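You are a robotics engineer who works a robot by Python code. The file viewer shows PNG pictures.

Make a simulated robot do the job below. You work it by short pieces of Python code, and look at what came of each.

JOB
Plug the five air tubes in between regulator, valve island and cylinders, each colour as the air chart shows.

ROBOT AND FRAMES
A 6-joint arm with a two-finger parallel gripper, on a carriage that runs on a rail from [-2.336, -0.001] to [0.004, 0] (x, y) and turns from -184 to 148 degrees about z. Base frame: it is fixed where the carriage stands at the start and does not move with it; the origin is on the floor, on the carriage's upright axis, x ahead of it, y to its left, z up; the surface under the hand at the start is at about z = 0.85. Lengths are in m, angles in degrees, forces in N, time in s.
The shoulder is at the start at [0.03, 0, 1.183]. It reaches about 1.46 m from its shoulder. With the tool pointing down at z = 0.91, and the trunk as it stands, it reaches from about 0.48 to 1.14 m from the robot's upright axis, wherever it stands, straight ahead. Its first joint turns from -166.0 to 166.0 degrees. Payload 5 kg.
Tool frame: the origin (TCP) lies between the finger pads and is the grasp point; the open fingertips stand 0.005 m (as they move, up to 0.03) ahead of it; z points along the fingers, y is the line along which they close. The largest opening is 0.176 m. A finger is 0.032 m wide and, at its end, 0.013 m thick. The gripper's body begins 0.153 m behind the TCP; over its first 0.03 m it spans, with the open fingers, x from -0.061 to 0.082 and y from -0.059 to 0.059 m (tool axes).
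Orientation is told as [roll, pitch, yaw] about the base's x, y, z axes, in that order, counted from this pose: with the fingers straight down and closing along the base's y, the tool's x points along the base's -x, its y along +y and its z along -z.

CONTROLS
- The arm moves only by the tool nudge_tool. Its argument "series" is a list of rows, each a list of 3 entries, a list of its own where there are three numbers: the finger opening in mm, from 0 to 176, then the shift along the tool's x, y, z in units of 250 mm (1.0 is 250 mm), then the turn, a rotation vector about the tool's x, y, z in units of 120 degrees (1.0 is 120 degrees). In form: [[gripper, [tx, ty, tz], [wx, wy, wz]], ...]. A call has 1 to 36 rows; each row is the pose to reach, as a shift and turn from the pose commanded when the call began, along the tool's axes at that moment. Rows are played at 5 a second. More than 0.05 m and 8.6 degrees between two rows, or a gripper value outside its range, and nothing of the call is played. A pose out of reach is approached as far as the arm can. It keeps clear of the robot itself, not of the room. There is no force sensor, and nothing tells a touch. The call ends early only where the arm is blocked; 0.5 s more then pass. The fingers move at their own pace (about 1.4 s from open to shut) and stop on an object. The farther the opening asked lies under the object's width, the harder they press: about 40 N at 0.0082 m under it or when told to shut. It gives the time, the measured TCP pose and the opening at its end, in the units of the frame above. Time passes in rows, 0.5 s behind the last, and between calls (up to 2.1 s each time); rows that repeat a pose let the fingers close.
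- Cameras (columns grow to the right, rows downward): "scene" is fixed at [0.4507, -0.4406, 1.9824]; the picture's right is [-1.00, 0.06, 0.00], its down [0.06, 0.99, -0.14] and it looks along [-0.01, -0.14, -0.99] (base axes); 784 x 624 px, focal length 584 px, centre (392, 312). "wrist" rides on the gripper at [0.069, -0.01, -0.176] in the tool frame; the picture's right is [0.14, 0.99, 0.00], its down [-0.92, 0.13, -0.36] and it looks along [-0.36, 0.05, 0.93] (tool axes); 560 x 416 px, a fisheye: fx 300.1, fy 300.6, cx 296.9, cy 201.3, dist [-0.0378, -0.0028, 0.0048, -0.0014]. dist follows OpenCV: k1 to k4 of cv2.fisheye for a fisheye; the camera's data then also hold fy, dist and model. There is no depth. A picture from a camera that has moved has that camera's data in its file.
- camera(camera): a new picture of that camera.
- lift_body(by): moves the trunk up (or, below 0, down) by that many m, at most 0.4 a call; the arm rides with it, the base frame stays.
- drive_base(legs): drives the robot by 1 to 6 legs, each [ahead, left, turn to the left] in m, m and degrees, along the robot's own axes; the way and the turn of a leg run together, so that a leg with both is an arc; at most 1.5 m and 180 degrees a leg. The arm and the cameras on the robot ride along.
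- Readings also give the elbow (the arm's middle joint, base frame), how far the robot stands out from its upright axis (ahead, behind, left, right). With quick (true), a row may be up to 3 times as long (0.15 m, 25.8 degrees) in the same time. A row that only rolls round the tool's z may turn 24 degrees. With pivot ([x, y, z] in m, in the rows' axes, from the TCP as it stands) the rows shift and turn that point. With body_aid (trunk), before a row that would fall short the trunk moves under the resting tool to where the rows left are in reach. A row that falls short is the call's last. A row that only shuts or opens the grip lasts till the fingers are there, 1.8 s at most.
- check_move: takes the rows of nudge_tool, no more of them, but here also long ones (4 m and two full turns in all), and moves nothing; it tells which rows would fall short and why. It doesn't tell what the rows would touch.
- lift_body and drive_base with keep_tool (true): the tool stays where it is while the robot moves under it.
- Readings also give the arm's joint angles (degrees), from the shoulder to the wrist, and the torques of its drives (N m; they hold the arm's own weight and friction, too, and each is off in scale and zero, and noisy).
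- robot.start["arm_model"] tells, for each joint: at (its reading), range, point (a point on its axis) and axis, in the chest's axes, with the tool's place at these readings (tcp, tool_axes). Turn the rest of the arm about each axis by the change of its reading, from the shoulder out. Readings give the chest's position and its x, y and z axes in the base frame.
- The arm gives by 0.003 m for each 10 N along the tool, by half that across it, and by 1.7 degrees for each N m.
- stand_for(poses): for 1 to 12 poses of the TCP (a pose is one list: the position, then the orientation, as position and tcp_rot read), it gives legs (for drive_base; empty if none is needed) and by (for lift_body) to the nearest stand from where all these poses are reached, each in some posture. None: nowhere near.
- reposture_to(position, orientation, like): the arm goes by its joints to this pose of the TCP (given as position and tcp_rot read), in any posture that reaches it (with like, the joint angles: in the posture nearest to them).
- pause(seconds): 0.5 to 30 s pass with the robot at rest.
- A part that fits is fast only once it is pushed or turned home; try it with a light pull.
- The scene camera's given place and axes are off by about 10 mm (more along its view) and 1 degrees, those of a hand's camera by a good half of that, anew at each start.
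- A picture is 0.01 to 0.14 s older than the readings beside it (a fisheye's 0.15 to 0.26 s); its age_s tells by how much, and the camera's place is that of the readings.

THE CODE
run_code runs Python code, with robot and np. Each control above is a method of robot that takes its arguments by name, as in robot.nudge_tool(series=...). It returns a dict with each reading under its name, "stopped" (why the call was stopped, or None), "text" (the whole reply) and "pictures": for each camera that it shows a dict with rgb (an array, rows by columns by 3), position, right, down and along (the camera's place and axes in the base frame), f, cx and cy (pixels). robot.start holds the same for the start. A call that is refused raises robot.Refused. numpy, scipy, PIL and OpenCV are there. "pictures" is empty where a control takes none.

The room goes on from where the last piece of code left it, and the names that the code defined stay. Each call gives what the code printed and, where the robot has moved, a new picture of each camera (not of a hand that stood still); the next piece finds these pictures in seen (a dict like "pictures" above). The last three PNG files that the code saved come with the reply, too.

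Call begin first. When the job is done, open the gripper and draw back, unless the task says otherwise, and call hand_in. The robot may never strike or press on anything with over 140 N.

Request:
begin()

```text
The code runs in /workdir/runs/start0.
t: 0.0
position: [0.0718, -0.7649, 1.1975]
tcp_rot: [0.0, 0.0, 0.0]
width: 0.1761
joint angles: [86.8, 27.6, 0.0, 93.7, 0.0, 58.7, -86.8]
joint torques: [-3.7, -51.63, 1.74, -18.72, 0.38, -0.03, 0.15]
elbow: [0.0505, -0.3407, 1.7383]
trunk travel left (down, up): [-0.15, 0.2]
robot x, y, heading: [0.0028, -0.0009, 0.1]
stands out: [0.247, 2.566, 0.339, 0.885]
chest position: [0.0003, 0.0006, 1.1821]
chest axes: [[1.0, 0.0, 0.0], [0.0, 1.0, 0.0], [0.0, 0.0, 1.0]]
at 0 s; pictures: scene, wrist
```

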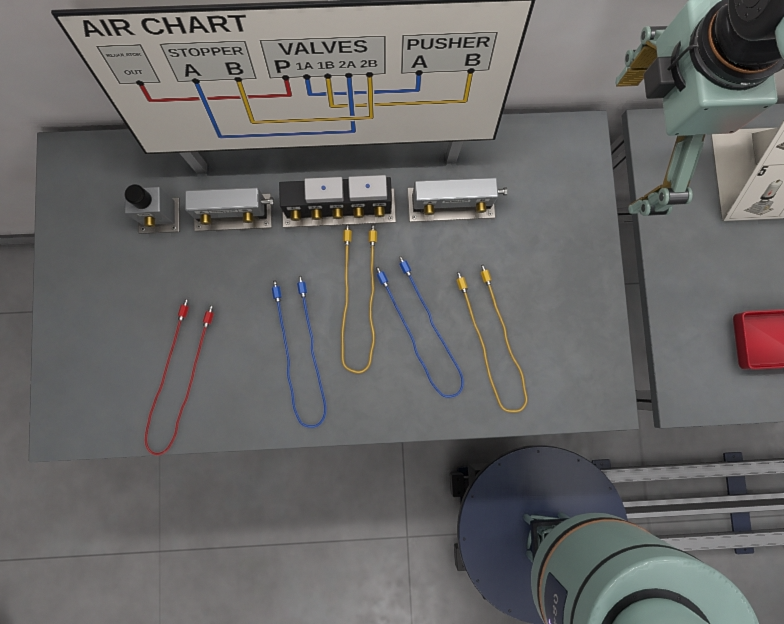

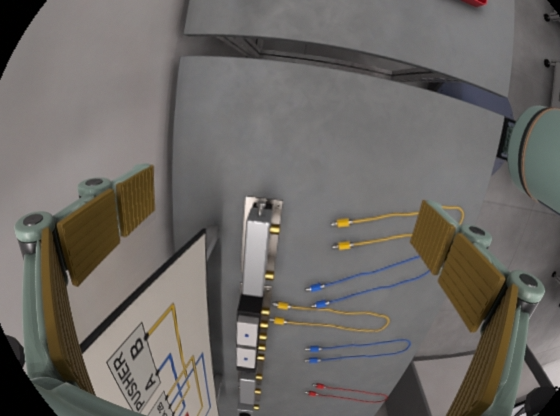

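```python
import json
from PIL import Image
s=robot.start
for k,v in s.items():
    if k=='pictures':
        for c,p in v.items():
            print(c,{a:(b if a!='rgb' else b.shape) for a,b in p.items()})
    else: print(k,v)
im=Image.fromarray(s['pictures']['scene']['rgb'])
im.crop((40,0,540,250)).resize((1500,750),Image.LANCZOS).save('a.png')
im.crop((110,160,540,470)).resize((1290,930),Image.LANCZOS).save('b.png')
```

```text
stopped None
text t: 0.0
position: [0.0718, -0.7649, 1.1975]
tcp_rot: [0.0, 0.0, 0.0]
width: 0.1761
joint angles: [86.8, 27.6, 0.0, 93.7, 0.0, 58.7, -86.8]
joint torques: [-3.7, -51.63, 1.74, -18.72, 0.38, -0.03, 0.15]
elbow: [0.0505, -0.3407, 1.7383]
trunk travel left (down, up): [-0.15, 0.2]
robot x, y, heading: [0.0028, -0.0009, 0.1]
stands out: [0.247, 2.566, 0.339, 0.885]
chest position: [0.0003, 0.0006, 1.1821]
chest axes: [[1.0, 0.0, 0.0], [0.0, 1.0, 0.0], [0.0, 0.0, 1.0]]
t 0.0
position [0.0718, -0.7649, 1.1975]
tcp_rot [0.0, 0.0, 0.0]
width 0.1761
joint angles [86.8, 27.6, 0.0, 93.7, 0.0, 58.7, -86.8]
joint torques [-3.7, -51.63, 1.74, -18.72, 0.38, -0.03, 0.15]
elbow [0.0505, -0.3407, 1.7383]
trunk travel left (down, up) [-0.15, 0.2]
robot x, y, heading [0.0028, -0.0009, 0.1]
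stands out [0.247, 2.566, 0.339, 0.885]
chest position [0.0003, 0.0006, 1.1821]
chest axes [[1.0, 0.0, 0.0], [0.0, 1.0, 0.0], [0.0, 0.0, 1.0]]
scene {'position': array([ 0.4507, -0.4406,  1.9824]), 'right': array([-0.9984,  0.0562,  0.    ]), 'down': array([ 0.0557,  0.9888, -0.1383]), 'along': array([-0.0078, -0.1381, -0.9904]), 'f': 583.9, 'cx': 392.0, 'cy': 312.0, 'age_s': 0.016, 'rgb': (624, 784, 3)}
wrist {'position': array([ 0.0036, -0.7741,  1.3749]), 'right': array([-1.383e-01,  9.904e-01, -4.000e-04]), 'down': array([0.9236, 0.1291, 0.361 ]), 'along': array([ 0.3575,  0.0496, -0.9326]), 'f': 300.1, 'cx': 296.9, 'cy': 201.3, 'fy': 300.6, 'dist': array([-0.0378, -0.0028,  0.0048, -0.0014]), 'model': 'fisheye', 'age_s': 0.178, 'rgb': (416, 560, 3)}
arm_model {'at': [86.81, 27.59, 0.0, 93.74, -0.01, 58.66, -86.81], 'range': [[-164.0, 164.0], [-84.0, 118.0], [0.0, 0.0], [2.0, 147.0], [-164.0, 164.0], [-115.0, 115.0], [-172.0, 172.0]], 'point': [[0.03, 0.0, -0.178], [0.03, 0.0, 0.0], [0.035, -0.0901, 0.1727], [0.049, -0.3403, 0.5549], [0.0574, -0.492, 0.515], [0.0726, -0.7648, 0.3487], [0.0726, -0.7648, 0.2787]], 'axis': [[0.0, 0.0, -1.0], [0.9985, 0.0557, 0.0], [0.0, 0.0, 0.0], [0.9985, 0.0557, 0.0], [0.0475, -0.8528, -0.5201], [0.9984, 0.0557, -0.0001], [-0.0001, -0.0001, -1.0]], 'slides': [False, False, False, False, False, False, False], 'tcp': [0.0726, -0.7648, 0.0157], 'tool_axes': [[-1.0, -0.0001, 0.0001], [-0.0001, 1.0, -0.0001], [-0.0001, -0.0001, -1.0]]}
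at 0 s; pictures: a.png, b.png
```

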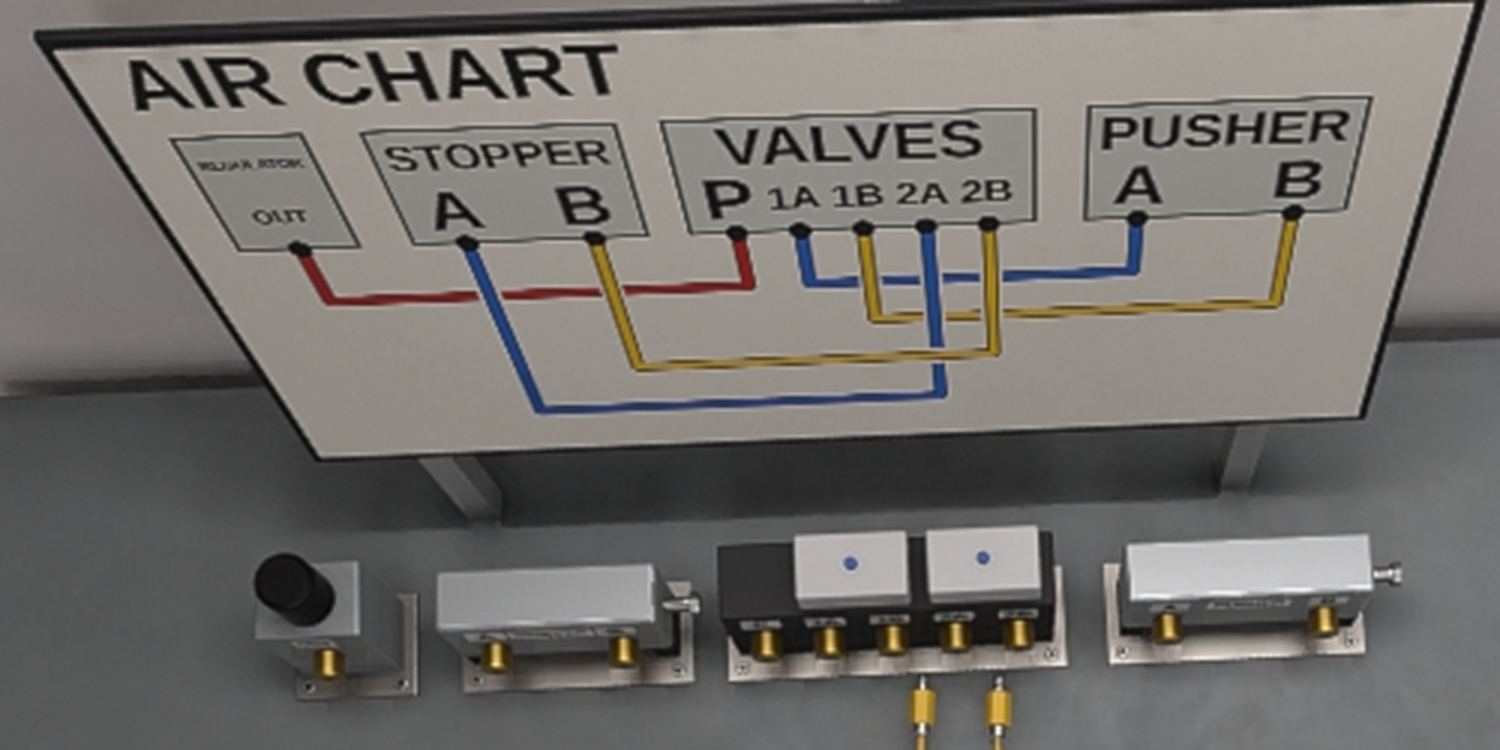

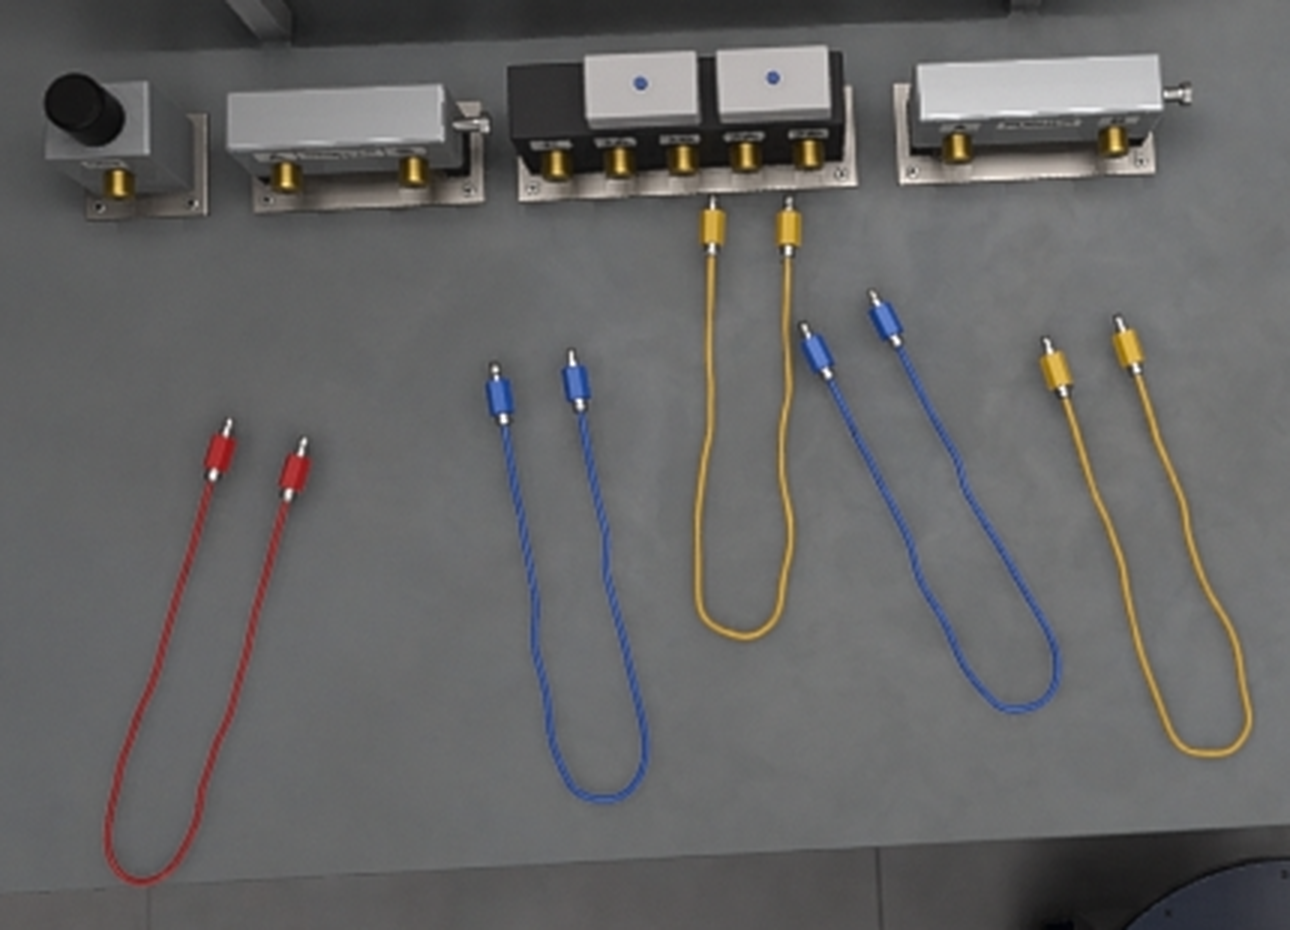

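```python
import cv2, pickle
from scipy.spatial.transform import Rotation as Rot
from PIL import ImageDraw
np.set_printoptions(precision=4,suppress=True,linewidth=150)
R0=np.diag([-1.,1,-1])
def Rof(rpy): return Rot.from_euler('xyz',rpy,degrees=True).as_matrix()@R0
def rpyof(R): return Rot.from_matrix(R@R0.T).as_euler('xyz',degrees=True)
def ray(p,uv):
    u,v=uv
    if p.get('model')=='fisheye':
        K=np.array([[p['f'],0,p['cx']],[0,p['fy'],p['cy']],[0,0,1]])
        x,y=cv2.fisheye.undistortPoints(np.array([[[u,v]]],float),K,np.array(p['dist'],float))[0,0]
    else: x,y=(u-p['cx'])/p['f'],(v-p['cy'])/p['f']
    d=x*np.array(p['right'])+y*np.array(p['down'])+np.array(p['along'])
    return d/np.linalg.norm(d)
def onz(p,uv,z):
    d=ray(p,uv);o=np.array(p['position']);return o+d*(z-o[2])/d[2]
def proj(p,X):
    X=np.atleast_2d(X)-np.array(p['position'])
    c=X@np.array([p['right'],p['down'],p['along']]).T
    if p.get('model')=='fisheye':
        r=np.hypot(c[:,0],c[:,1]);th=np.arctan2(r,c[:,2]);k=p['dist']
        td=th*(1+k[0]*th**2+k[1]*th**4+k[2]*th**6+k[3]*th**8)
        return np.c_[p['cx']+p['f']*td*c[:,0]/r,p['cy']+p['fy']*td*c[:,1]/r]
    return np.c_[p['cx']+p['f']*c[:,0]/c[:,2],p['cy']+p['f']*c[:,1]/c[:,2]]
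S=s['pictures']['scene'];W=s['pictures']['wrist']
def tri(obs):
    A=np.zeros((3,3));b=np.zeros(3)
    for p,uv in obs:
        d=ray(p,uv);M=np.eye(3)-np.outer(d,d);A+=M;b+=M@np.array(p['position'])
    X=np.linalg.solve(A,b)
    return X,[proj(p,X)[0]-uv for p,uv in obs]
for n,uv in dict(reg=(149.5,222),sA=(205,219),sB=(248,217),P=(295,215),B2=(379,211),pA=(429,209),pB=(481,207)).items(): print(n,onz(S,uv,0.9))
for n,uv in dict(r1=(183,311),r2=(208,317),b1=(276,292),b2=(302,287),y1=(348,236),y2=(373,236),b3=(382,277),b4=(405,267),y3=(462,283),y4=(486,276)).items(): print(n,onz(S,uv,0.858))
for uv in [(38,132),(606,112),(638,428),(30,460)]: print(onz(S,uv,0.85))
print(tri([(S,(486,276)),(W,(343,223))]))
print(tri([(S,(481,207)),(W,(274,230))]))
print(tri([(S,(495,139)),(W,(205,229))]))
Image.fromarray(W['rgb']).resize((1400,1040),Image.LANCZOS).save('a.png')
```

```text
reg [ 0.8955 -0.7911  0.9   ]
sA [ 0.7895 -0.7911  0.9   ]
sB [ 0.7072 -0.7904  0.9   ]
P [ 0.6172 -0.7893  0.9   ]
B2 [ 0.4561 -0.7882  0.9   ]
pA [ 0.3601 -0.7868  0.9   ]
pB [ 0.2601 -0.7851  0.9   ]
r1 [ 0.8475 -0.6222  0.858 ]
r2 [ 0.7992 -0.6077  0.858 ]
b1 [ 0.6659 -0.6495  0.858 ]
b2 [ 0.6148 -0.6566  0.858 ]
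y1 [ 0.5203 -0.754   0.858 ]
y2 [ 0.4709 -0.7512  0.858 ]
b3 [ 0.4575 -0.6677  0.858 ]
b4 [ 0.4113 -0.6851  0.858 ]
y3 [ 0.3018 -0.6469  0.858 ]
y4 [ 0.2538 -0.6582  0.858 ]
[ 1.1441 -1.0105  0.85  ]
[-0.021  -0.9884  0.85  ]
[-0.0136 -0.3494  0.85  ]
[ 1.1412 -0.3548  0.85  ]
(array([ 0.2463, -0.655 ,  0.8403]), [array([2.4872, 3.1263]), array([-3.5664,  1.7246])])
(array([ 0.2557, -0.7859,  0.8839]), [array([1.0244, 2.1277]), array([-2.3309,  0.8   ])])
(array([ 0.2336, -0.8945,  0.9548]), [array([0.2124, 0.9807]), array([-1.0462,  0.2027])])
at 0 s; pictures: a.png
```

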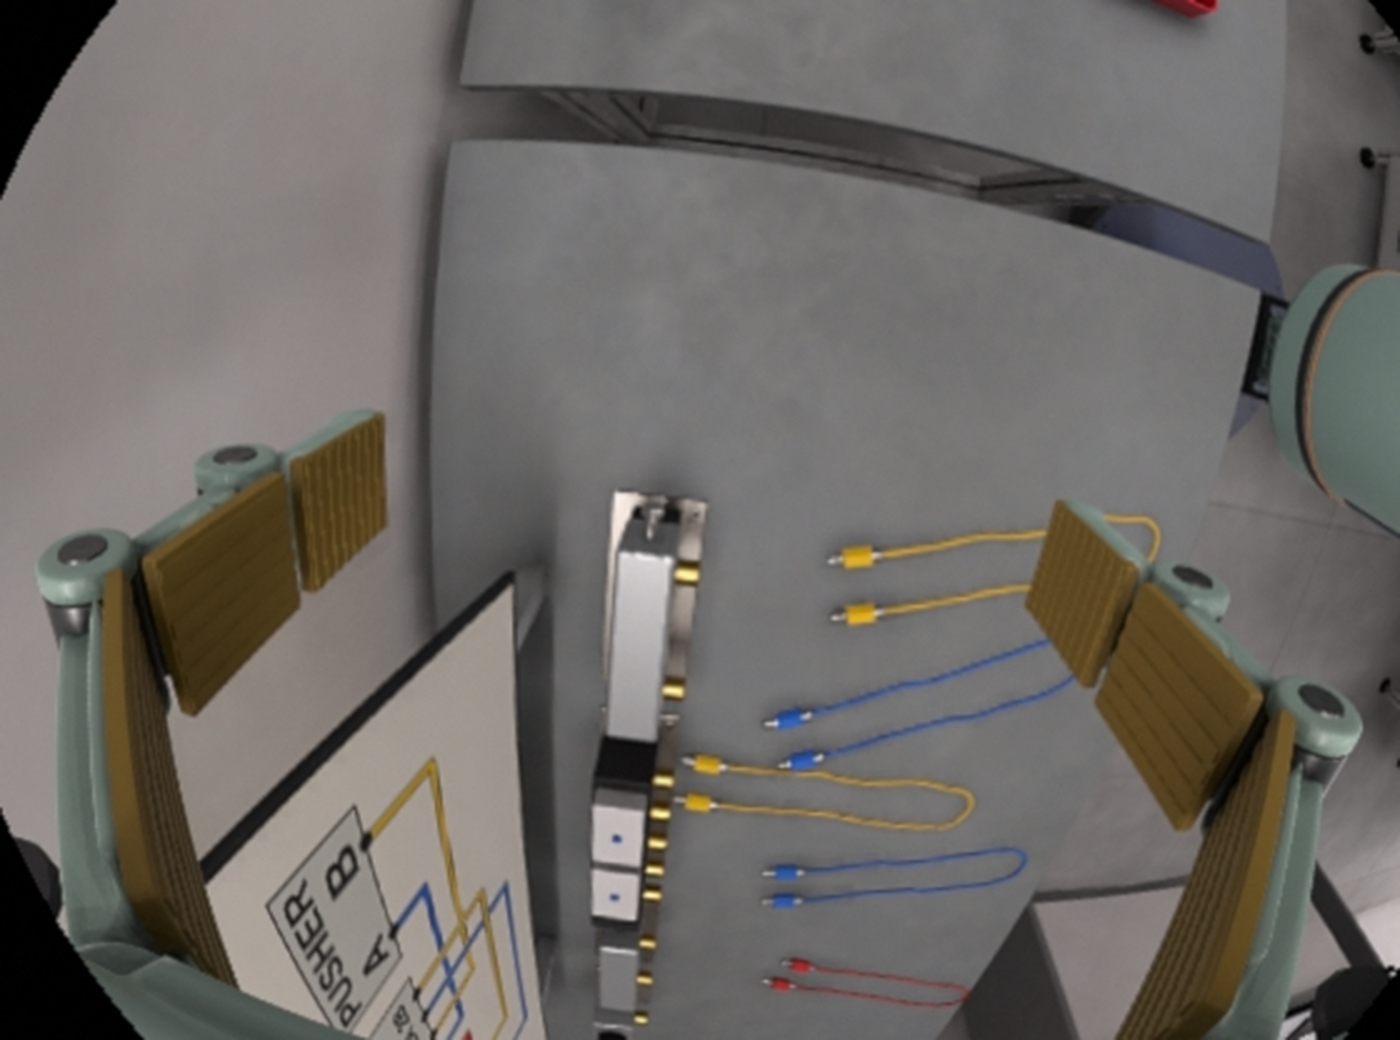

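```python
class G: pass
g=G(); g.p=np.array(s['position'],float); g.R=Rof(s['tcp_rot']); g.w=176; g.last=s
LOG=[]
def rows_to(wps,step=0.03,astep=6.0):
    # wps: list of (p,R,w[,step]) ; rows relative to the commanded pose
    rows=[];p0,Ra=g.p,g.R
    for wp in wps:
        p,R,w=wp[:3]; st=wp[3] if len(wp)>3 else step
        p=np.array(p,float)
        rv=Rot.from_matrix(Ra.T@R).as_rotvec()
        n=max(1,int(np.ceil(max(np.linalg.norm(p-p0)/st,np.degrees(np.linalg.norm(rv))/astep)-1e-9)))
        for i in range(1,n+1):
            pi=p0+(p-p0)*i/n;Ri=Ra@Rot.from_rotvec(rv*i/n).as_matrix()
            rows.append((pi,Ri,w))
        p0,Ra=p,R
    return rows
def enc(rows):
    return [[float(w),(g.R.T@(p-g.p)/0.25).tolist(),(np.degrees(Rot.from_matrix(g.R.T@R).as_rotvec())/120).tolist()] for p,R,w in rows]
def play(rows,verbose=True,**kw):
    while rows:
        ch,rows=rows[:36],rows[36:]
        r=robot.nudge_tool(series=enc(ch),**kw)
        g.p,g.R,g.w=ch[-1];g.last=r
        e=np.array(r['position'])-g.p; ea=np.degrees(Rot.from_matrix(Rof(r['tcp_rot'])@g.R.T).as_rotvec())
        LOG.append((g.p.copy(),g.R.copy(),g.w,{k:v for k,v in r.items() if k!='pictures'}))
        if r['stopped'] or np.linalg.norm(e)>0.012:
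            print('STOPPED',r['stopped'],r['text']); raise RuntimeError('stopped')
    if verbose: print('t %.1f'%r['t'],'cmd',g.p,'err mm',np.round(e*1000,1),'ang',np.round(ea,2),'w',r['width'],'tq',r['joint torques'])
    return r
def go(p=None,rpy=None,w=None,step=0.03,astep=6.0,R=None,**kw):
    p=g.p if p is None else p; R=(g.R if rpy is None else Rof(rpy)) if R is None else R; w=g.w if w is None else w
    return play(rows_to([(p,R,w)],step,astep),**kw)
def chk(wps):
    return robot.check_move(series=enc([(np.array(p,float),R,w) for p,R,w in wps]))['text']
PICS=[]
def snap(cam='wrist'):
    r=robot.camera(camera=cam);p=dict(r['pictures'][cam]);p['cp']=g.p.copy();p['cR']=g.R.copy()
    p['mp']=np.array(r.get('position',g.last['position']));p['mR']=Rof(r.get('tcp_rot',g.last['tcp_rot']));p['w']=r.get('width',g.last['width'])
    PICS.append(p);return p
def show(p,name='a.png',box=None,k=2.5,marks=None):
    im=Image.fromarray(p['rgb'])
    if box is None: box=(0,0)+im.size
    im=im.crop(box);im=im.resize((int(im.size[0]*k),int(im.size[1]*k)),Image.BICUBIC)
    if marks is not None:
        d=ImageDraw.Draw(im)
        for u,v in marks:
            x,y=(u+.5-box[0])*k,(v+.5-box[1])*k;d.ellipse((x-2,y-2,x+2,y+2),fill=(0,255,0))
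    if name: im.save(name)
    return im
go([0.12,-0.66,1.19],w=60)
r=go([0.42,-0.62,1.05],[0,0,-90])
print(r['text'], r['pictures'].keys())
p=snap();show(p)
print(chk([([0.895,-0.765,0.9],Rof([0,0,-90]),30)]))
print(robot.stand_for(poses=[[0.895,-0.77,0.89,0,0,-90],[0.25,-0.65,0.86,0,0,-90]]))
```

```text
t 1.3 cmd [ 0.12 -0.66  1.19] err mm [ 3.   0.6 -0.4] ang [-0.5  0.3  0. ] w 0.06 tq [-3.33, -44.73, 1.96, -17.55, -0.02, -0.43, 0.6]
t 4.8 cmd [ 0.42 -0.62  1.05] err mm [1.  0.4 1.5] ang [ 0.1  0.4 -0.1] w 0.06 tq [-2.82, -51.45, 1.85, -16.15, -0.12, 0.33, 0.36]
t: 4.8
position: [0.421, -0.6196, 1.0515]
tcp_rot: [-0.4, 0.1, -90.1]
width: 0.06
joint angles: [57.6, 32.7, 0.0, 105.7, -0.5, 41.9, 32.7]
joint torques: [-2.82, -51.45, 1.85, -16.15, -0.12, 0.33, 0.36]
elbow: [0.238, -0.3268, 1.7073]
joints allow a turn about the tool's z of: [140.0, -200.0]
trunk travel left (down, up): [-0.15, 0.2]
robot x, y, heading: [0.0028, -0.0009, 0.1]
stands out: [0.491, 2.566, 0.34, 0.692]
chest position: [0.0001, 0.0009, 1.1821]
chest axes: [[1.0, 0.0, 0.0001], [0.0, 1.0, -0.0003], [-0.0001, 0.0003, 1.0]] dict_keys([])
would fall short: row 1 (row 1: the arm is stretched; short by 0.037 m and 0.0 degrees; no clear posture reaches the last pose from here; it does with the tool turned by [0.0, -30.0, 0.0] degrees about the base axes; with body_aid the robot looks for a place from which the rows are in reach)
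{'stopped': None, 'text': 'legs: None\nby: None', 'legs': None, 'by': None, 'pictures': {}}
at 5 s; pictures: scene, wrist, a.png
```

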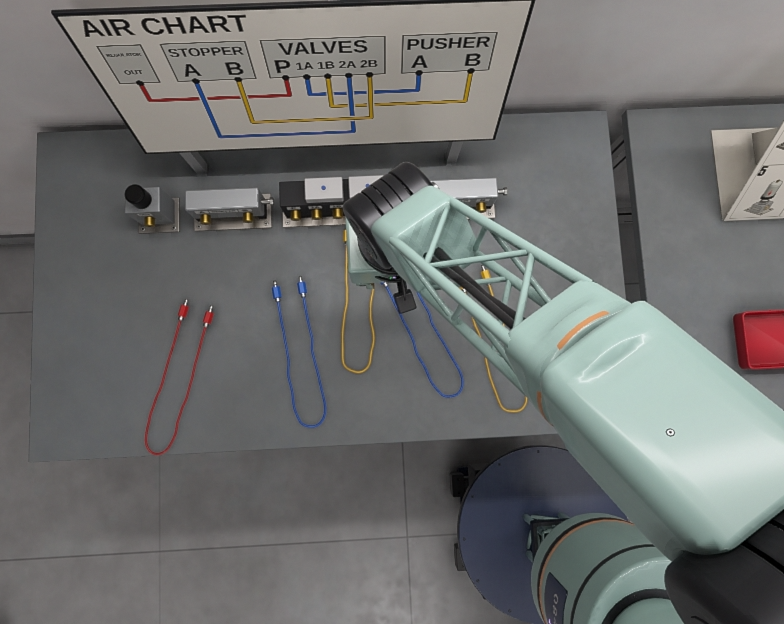

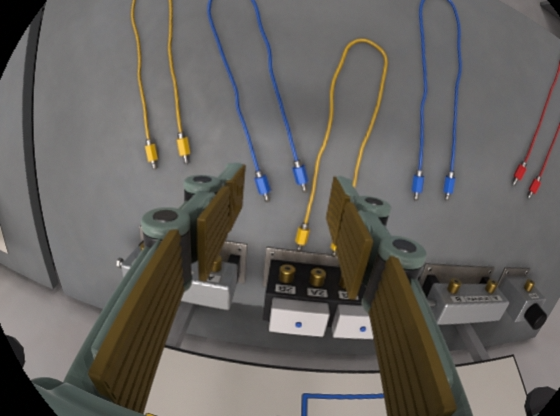

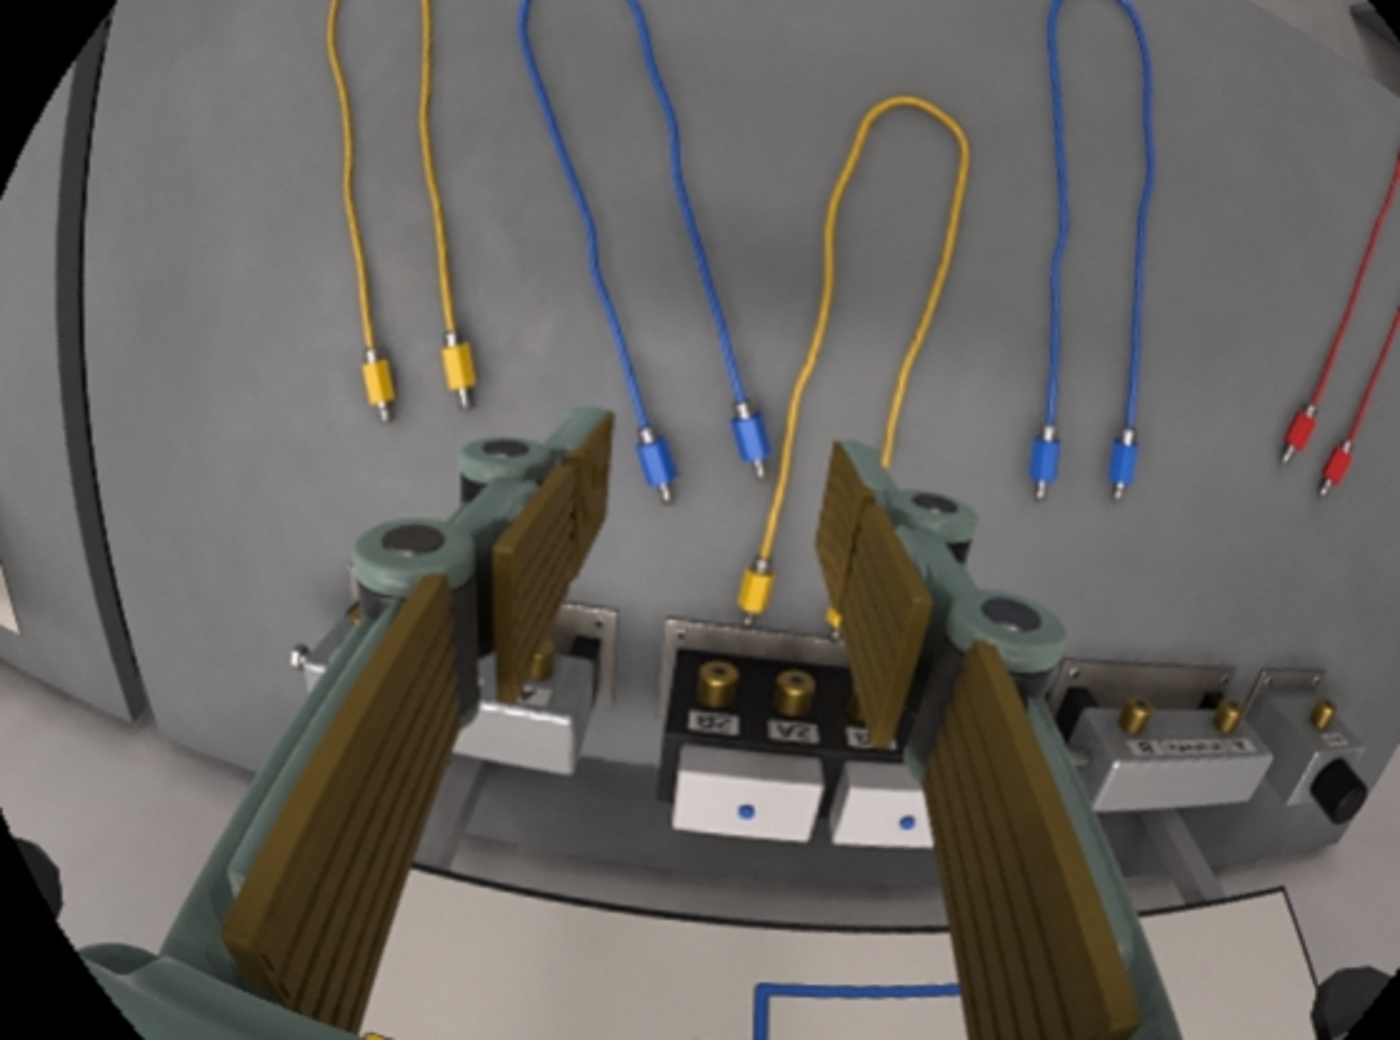

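```python
def RT(tilt,yaw=0,roll=0):
    # fingers lean toward -y by tilt; yaw about z ; roll about base y (plug axis)
    return Rot.from_euler('z',yaw,degrees=True).as_matrix()@Rot.from_euler('y',roll,degrees=True).as_matrix()@Rot.from_euler('x',-tilt,degrees=True).as_matrix()@Rof([0,0,-90])
print(RT(20))
for t in (0,10,15,20,25,30):
    print(t,chk([([0.895,-0.775,0.90],RT(t),30)]))
for t in (0,20,30):
    print(t,chk([([0.25,-0.65,0.87],RT(t),30)]))
for i in range(3):
    r=robot.pause(seconds=1.0);print(r['position'],r['tcp_rot'],r['joint angles'],r['joint torques'])
r=robot.camera(camera='wrist');print(r['text']);print({k:v for k,v in r['pictures']['wrist'].items() if k!='rgb'})
```

```text
[[-0.      1.      0.    ]
 [ 0.9397  0.     -0.342 ]
 [-0.342  -0.     -0.9397]]
0 would fall short: row 1 (row 1: the arm is stretched; short by 0.045 m and 0.0 degrees; no clear posture reaches the last pose from here; it does with the tool turned by [0.0, -30.0, 0.0] degrees about the base axes; with body_aid the robot looks for a place from which the rows are in reach)
10 every row is in reach
15 every row is in reach
20 every row is in reach
25 every row is in reach
30 every row is in reach
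0 every row is in reach
20 every row is in reach
30 would fall short: row 1 (row 1: joint 6 at its end (1 is at the shoulder); short by 0.014 m and 2.0 degrees; another posture of the arm reaches the last pose; with body_aid the robot looks for a place from which the rows are in reach)
[0.4209, -0.6197, 1.0515] [0.1, 0.0, -90.1] [57.9, 32.5, 0.0, 106.0, 0.3, 41.4, 31.9] [-2.84, -53.7, 2.14, -16.49, 0.62, 0.12, 0.14]
[0.421, -0.6197, 1.0515] [0.1, 0.0, -90.1] [57.9, 32.6, 0.0, 106.0, 0.3, 41.4, 31.9] [-2.79, -53.07, 2.38, -15.29, 0.47, -0.03, 0.19]
[0.4209, -0.6197, 1.0515] [0.1, 0.0, -90.1] [57.9, 32.6, 0.0, 106.0, 0.3, 41.4, 31.9] [-2.99, -53.01, 1.59, -15.31, 0.46, 0.05, 0.21]
taken
{'position': array([ 0.4112, -0.5508,  1.2262]), 'right': array([0.9905, 0.1372, 0.0028]), 'down': array([ 0.127 , -0.9242,  0.3604]), 'along': array([ 0.0521, -0.3566, -0.9328]), 'f': 300.1, 'cx': 296.9, 'cy': 201.3, 'fy': 300.6, 'dist': array([-0.0378, -0.0028,  0.0048, -0.0014]), 'model': 'fisheye', 'age_s': 0.182}
at 8 s; pictures: scene, wrist
```

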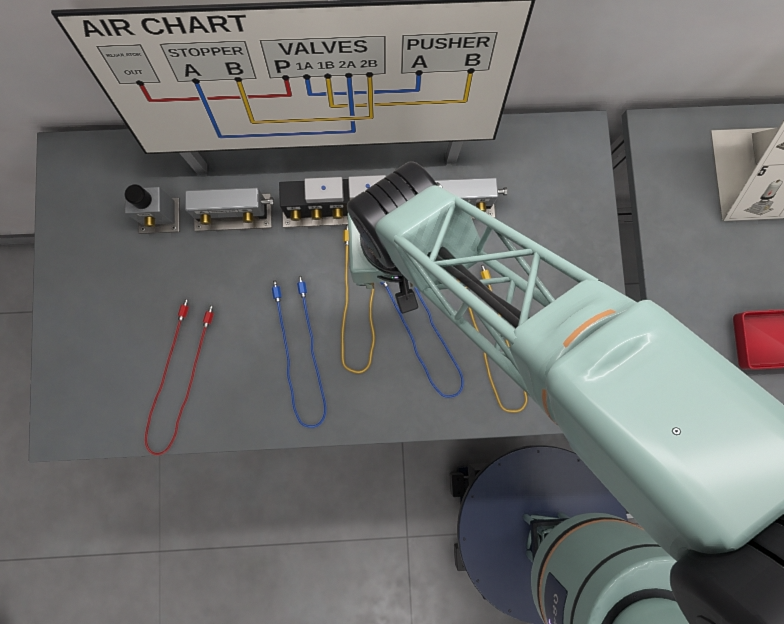

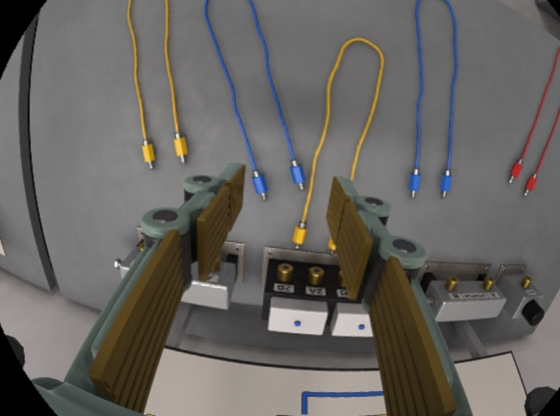

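```python
def look(p=None,R=None,w=None,wait=1.0,**kw):
    go(p,R=R,w=w,verbose=False,**kw)
    r=robot.pause(seconds=wait);g.last=r
    q=snap()
    e=q['mp']-g.p;ea=np.degrees(Rot.from_matrix(q['mR']@g.R.T).as_rotvec())
    print(len(PICS)-1,'cmd',g.p,'err',np.round(e*1000,1),np.round(ea,2),'w',r['width'],'J',r['joint angles'],'ch',r['chest position'][2])
    return q
PICS.clear()
go(w=176)
cal=[([0.30,-0.72,0.98],RT(15)),([0.42,-0.72,0.98],RT(15)),([0.54,-0.72,0.98],RT(15)),([0.66,-0.72,0.98],RT(15)),([0.78,-0.72,0.98],RT(15)),([0.87,-0.72,0.98],RT(20))]
for p,R in cal: look(p,R)
def sheet(ids,name='a.png',cols=3):
    ims=[PICS[i]['rgb'] for i in ids]
    while len(ims)%cols: ims.append(np.zeros_like(ims[0]))
    Image.fromarray(np.vstack([np.hstack(ims[i:i+cols]) for i in range(0,len(ims),cols)])).save(name)
sheet(range(6))
show(PICS[2],'b.png')
```

```text
t 8.9 cmd [ 0.42 -0.62  1.05] err mm [1.  0.3 1.6] ang [-0.  -0.1 -0.1] w 0.1757 tq [-2.93, -52.7, 2.16, -15.72, 0.44, -0.11, 0.22]
0 cmd [ 0.3  -0.72  0.98] err [1.4 1.1 0.3] [ 0.1  -0.1  -0.17] w 0.1757 J [66.9, 35.5, 0.0, 114.2, -19.3, 17.5, 41.0] ch 1.1821
1 cmd [ 0.42 -0.72  0.98] err [0.8 1.2 2.8] [ 0.1  -0.1  -0.07] w 0.1757 J [58.4, 38.3, 0.0, 106.8, -19.6, 23.4, 49.0] ch 1.1821
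2 cmd [ 0.54 -0.72  0.98] err [ 0.2 -1.4  1.3] [ 0.1  -0.1  -0.17] w 0.1757 J [51.3, 42.6, 0.0, 96.7, -18.4, 30.3, 53.9] ch 1.1821
3 cmd [ 0.66 -0.72  0.98] err [ 2.  -1.4  1. ] [ 0.  -0.  -0.1] w 0.1757 J [45.2, 48.3, 0.0, 83.4, -16.7, 38.7, 57.1] ch 1.1821
4 cmd [ 0.78 -0.72  0.98] err [-0.5  0.1  1.5] [-0.   -0.1  -0.17] w 0.1757 J [40.3, 55.3, 0.0, 67.0, -15.0, 48.9, 58.9] ch 1.1821
5 cmd [ 0.87 -0.72  0.98] err [0.1 0.6 0. ] [-0.1 -0.  -0. ] w 0.1757 J [35.8, 61.4, 0.0, 54.0, -20.1, 54.3, 64.6] ch 1.1821
at 23 s; pictures: scene, wrist, a.png, b.png
```

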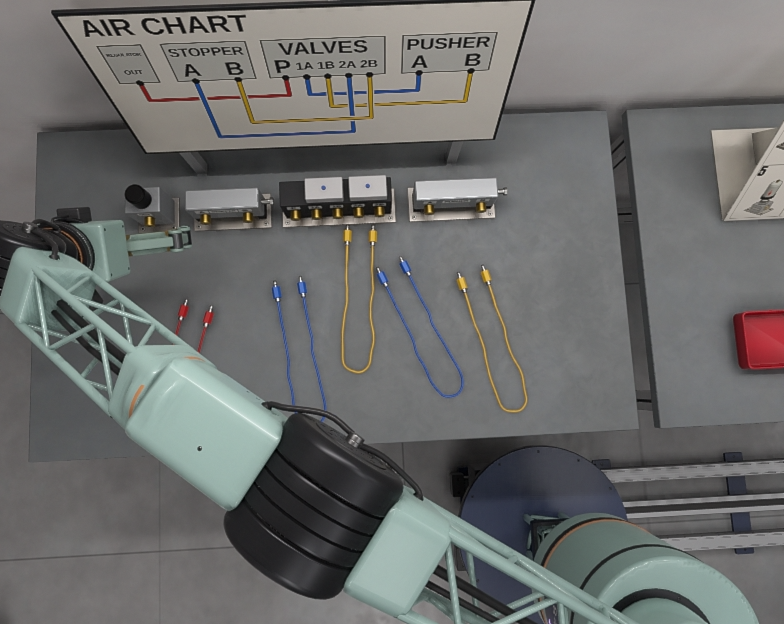

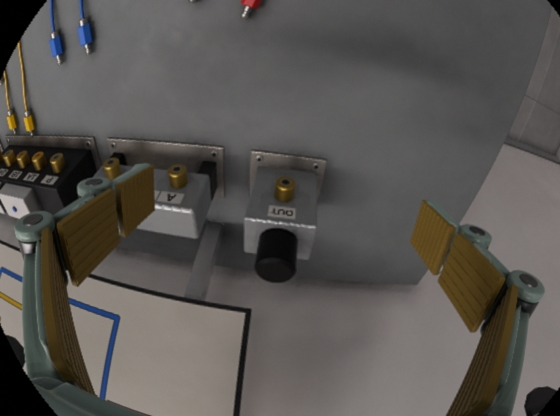

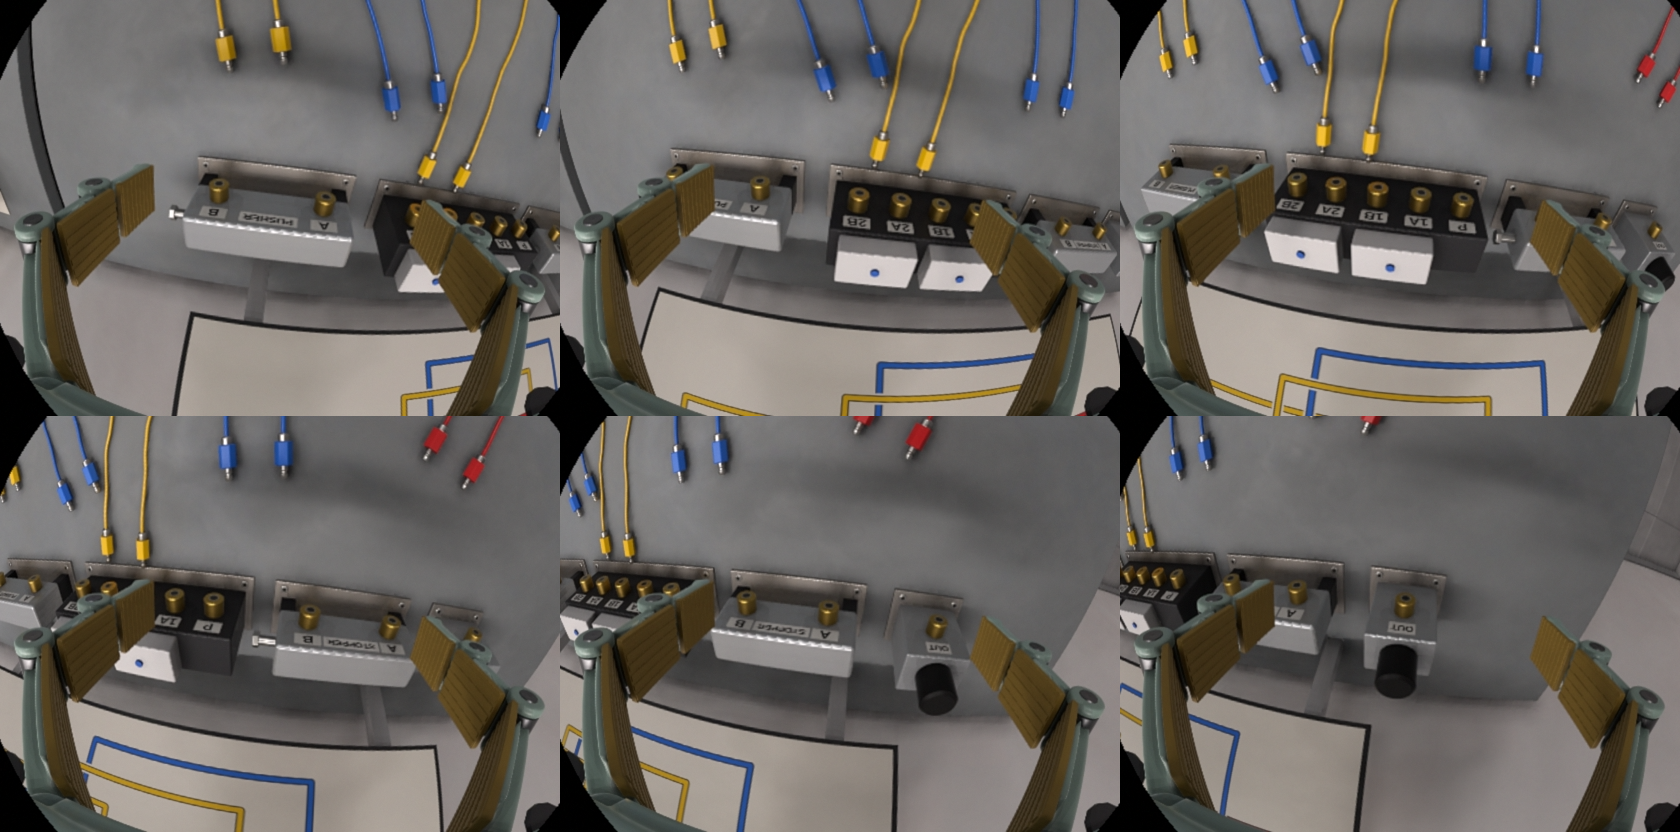

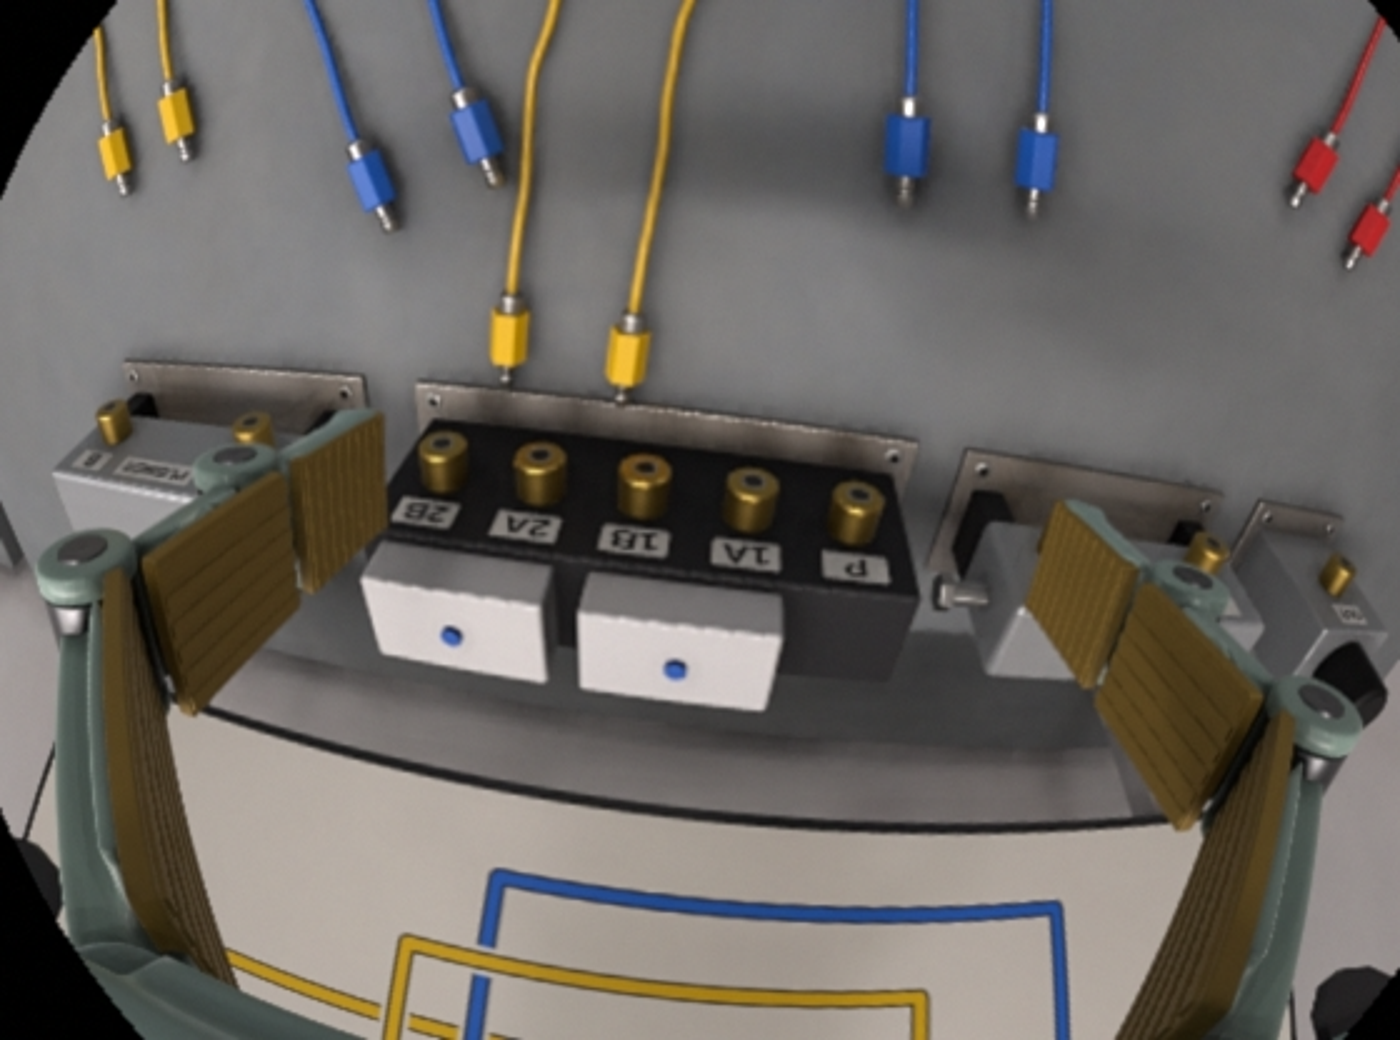

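```python
cal=[([0.88,-0.75,0.93],RT(35)),([0.76,-0.75,0.93],RT(35)),([0.62,-0.75,0.93],RT(30)),([0.60,-0.70,0.99],RT(10,35)),([0.56,-0.70,0.99],RT(10,-35)),
([0.54,-0.73,0.99],RT(0,0,-20)),([0.54,-0.73,0.99],RT(0,0,20)),([0.54,-0.73,0.93],RT(0)),([0.48,-0.75,0.93],RT(20)),([0.32,-0.75,0.93],RT(12)),([0.30,-0.72,0.93],RT(0)),([0.36,-0.66,0.97],RT(0,40)),([0.45,-0.64,1.02],RT(0,80)),([0.45,-0.64,1.02],RT(0,-60))]
print(chk([(p,R,176) for p,R in cal]))
```

```text
every row is in reach
at 23 s; pictures: scene, wrist
```

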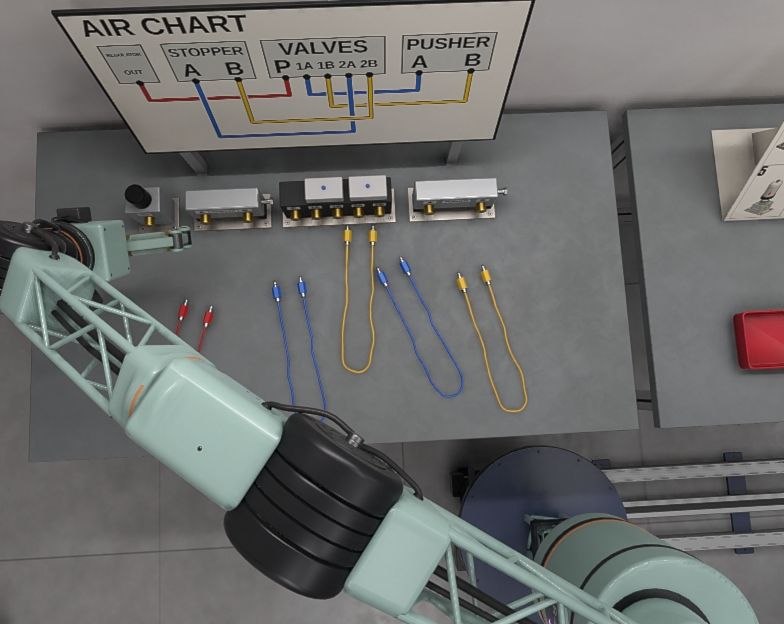

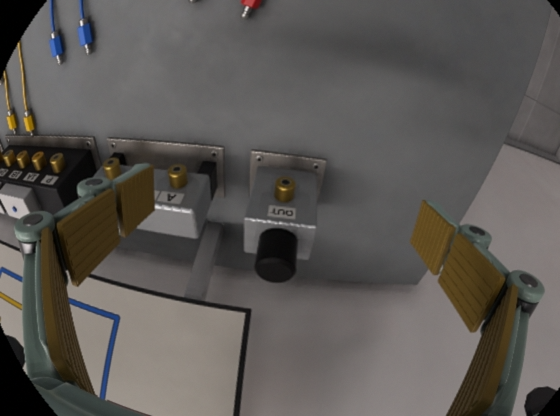

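```python
for p,R in cal: look(p,R)
sheet(range(6,12),'a.png');sheet(range(12,20),'b.png',cols=3)
```

```text
6 cmd [ 0.88 -0.75  0.93] err [0.3 0.  1.8] [-0.1   0.16  0.09] w 0.1757 J [33.2, 63.7, 0.0, 60.2, -43.8, 44.1, 85.7] ch 1.1821
7 cmd [ 0.76 -0.75  0.93] err [0.6 1.  1.2] [-0.1   0.16  0.09] w 0.1757 J [37.3, 55.7, 0.0, 80.4, -55.3, 33.9, 97.0] ch 1.1821
8 cmd [ 0.62 -0.75  0.93] err [ 0.1 -0.4  2.1] [0.1 0.  0.1] w 0.1757 J [44.6, 49.0, 0.0, 95.3, -57.9, 24.8, 96.7] ch 1.1821
9 cmd [ 0.6  -0.7   0.99] err [1.  0.5 1.1] [ 0.03 -0.22 -0.07] w 0.1757 J [50.6, 43.7, 0.0, 91.6, -1.0, 34.6, 5.2] ch 1.1821
10 cmd [ 0.56 -0.7   0.99] err [0.9 0.3 2.8] [ 0.08 -0.06  0.1 ] w 0.1757 J [49.2, 44.9, 0.0, 88.7, -13.8, 44.7, 85.4] ch 1.1821
11 cmd [ 0.54 -0.73  0.99] err [ 0.7 -1.4  0.8] [-0.1 -0.1 -0.1] w 0.1757 J [61.5, 43.7, 0.0, 94.1, 30.6, 36.3, 4.6] ch 1.1821
12 cmd [ 0.54 -0.73  0.99] err [0.1 0.  1. ] [-0.3 -0.1 -0.3] w 0.1757 J [49.4, 53.2, 0.0, 71.5, -16.2, 69.2, 48.6] ch 1.1821
13 cmd [ 0.54 -0.73  0.93] err [-0.9  1.7  2.7] [-0.1  0.1  0.1] w 0.1757 J [55.0, 49.9, 0.0, 85.3, -0.1, 44.8, 35.0] ch 1.1821
14 cmd [ 0.48 -0.75  0.93] err [0.9 0.7 1. ] [ 0.1  -0.19  0.37] w 0.1757 J [54.7, 44.5, 0.0, 102.8, -35.3, 19.7, 67.2] ch 1.1821
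15 cmd [ 0.32 -0.75  0.93] err [ 1.1  1.3 -0.6] [-0.   -0.1  -0.18] w 0.1757 J [66.9, 41.3, 0.0, 108.6, -14.2, 19.4, 36.2] ch 1.1821
16 cmd [ 0.3  -0.72  0.93] err [-1.   1.1  1.3] [ 0.  -0.  -0.1] w 0.1757 J [69.5, 42.4, 0.0, 104.4, 0.1, 33.1, 20.5] ch 1.1821
17 cmd [ 0.36 -0.66  0.97] err [1.  0.  1.2] [-0.28  0.02 -0.1 ] w 0.1757 J [63.3, 37.9, 0.0, 107.8, -0.3, 34.2, -13.1] ch 1.1821
18 cmd [ 0.45 -0.64  1.02] err [ 1.2  0.4 -0.2] [-0.13 -0.18 -0.  ] w 0.1757 J [56.7, 36.4, 0.0, 102.6, 0.1, 40.8, -46.7] ch 1.1821
19 cmd [ 0.45 -0.64  1.02] err [ 0.9 -0.7  1.1] [ 0.07  0.27 -0.1 ] w 0.1757 J [56.6, 36.5, 0.0, 102.2, -0.2, 41.5, 93.7] ch 1.1821
at 63 s; pictures: scene, wrist, a.png, b.png
```

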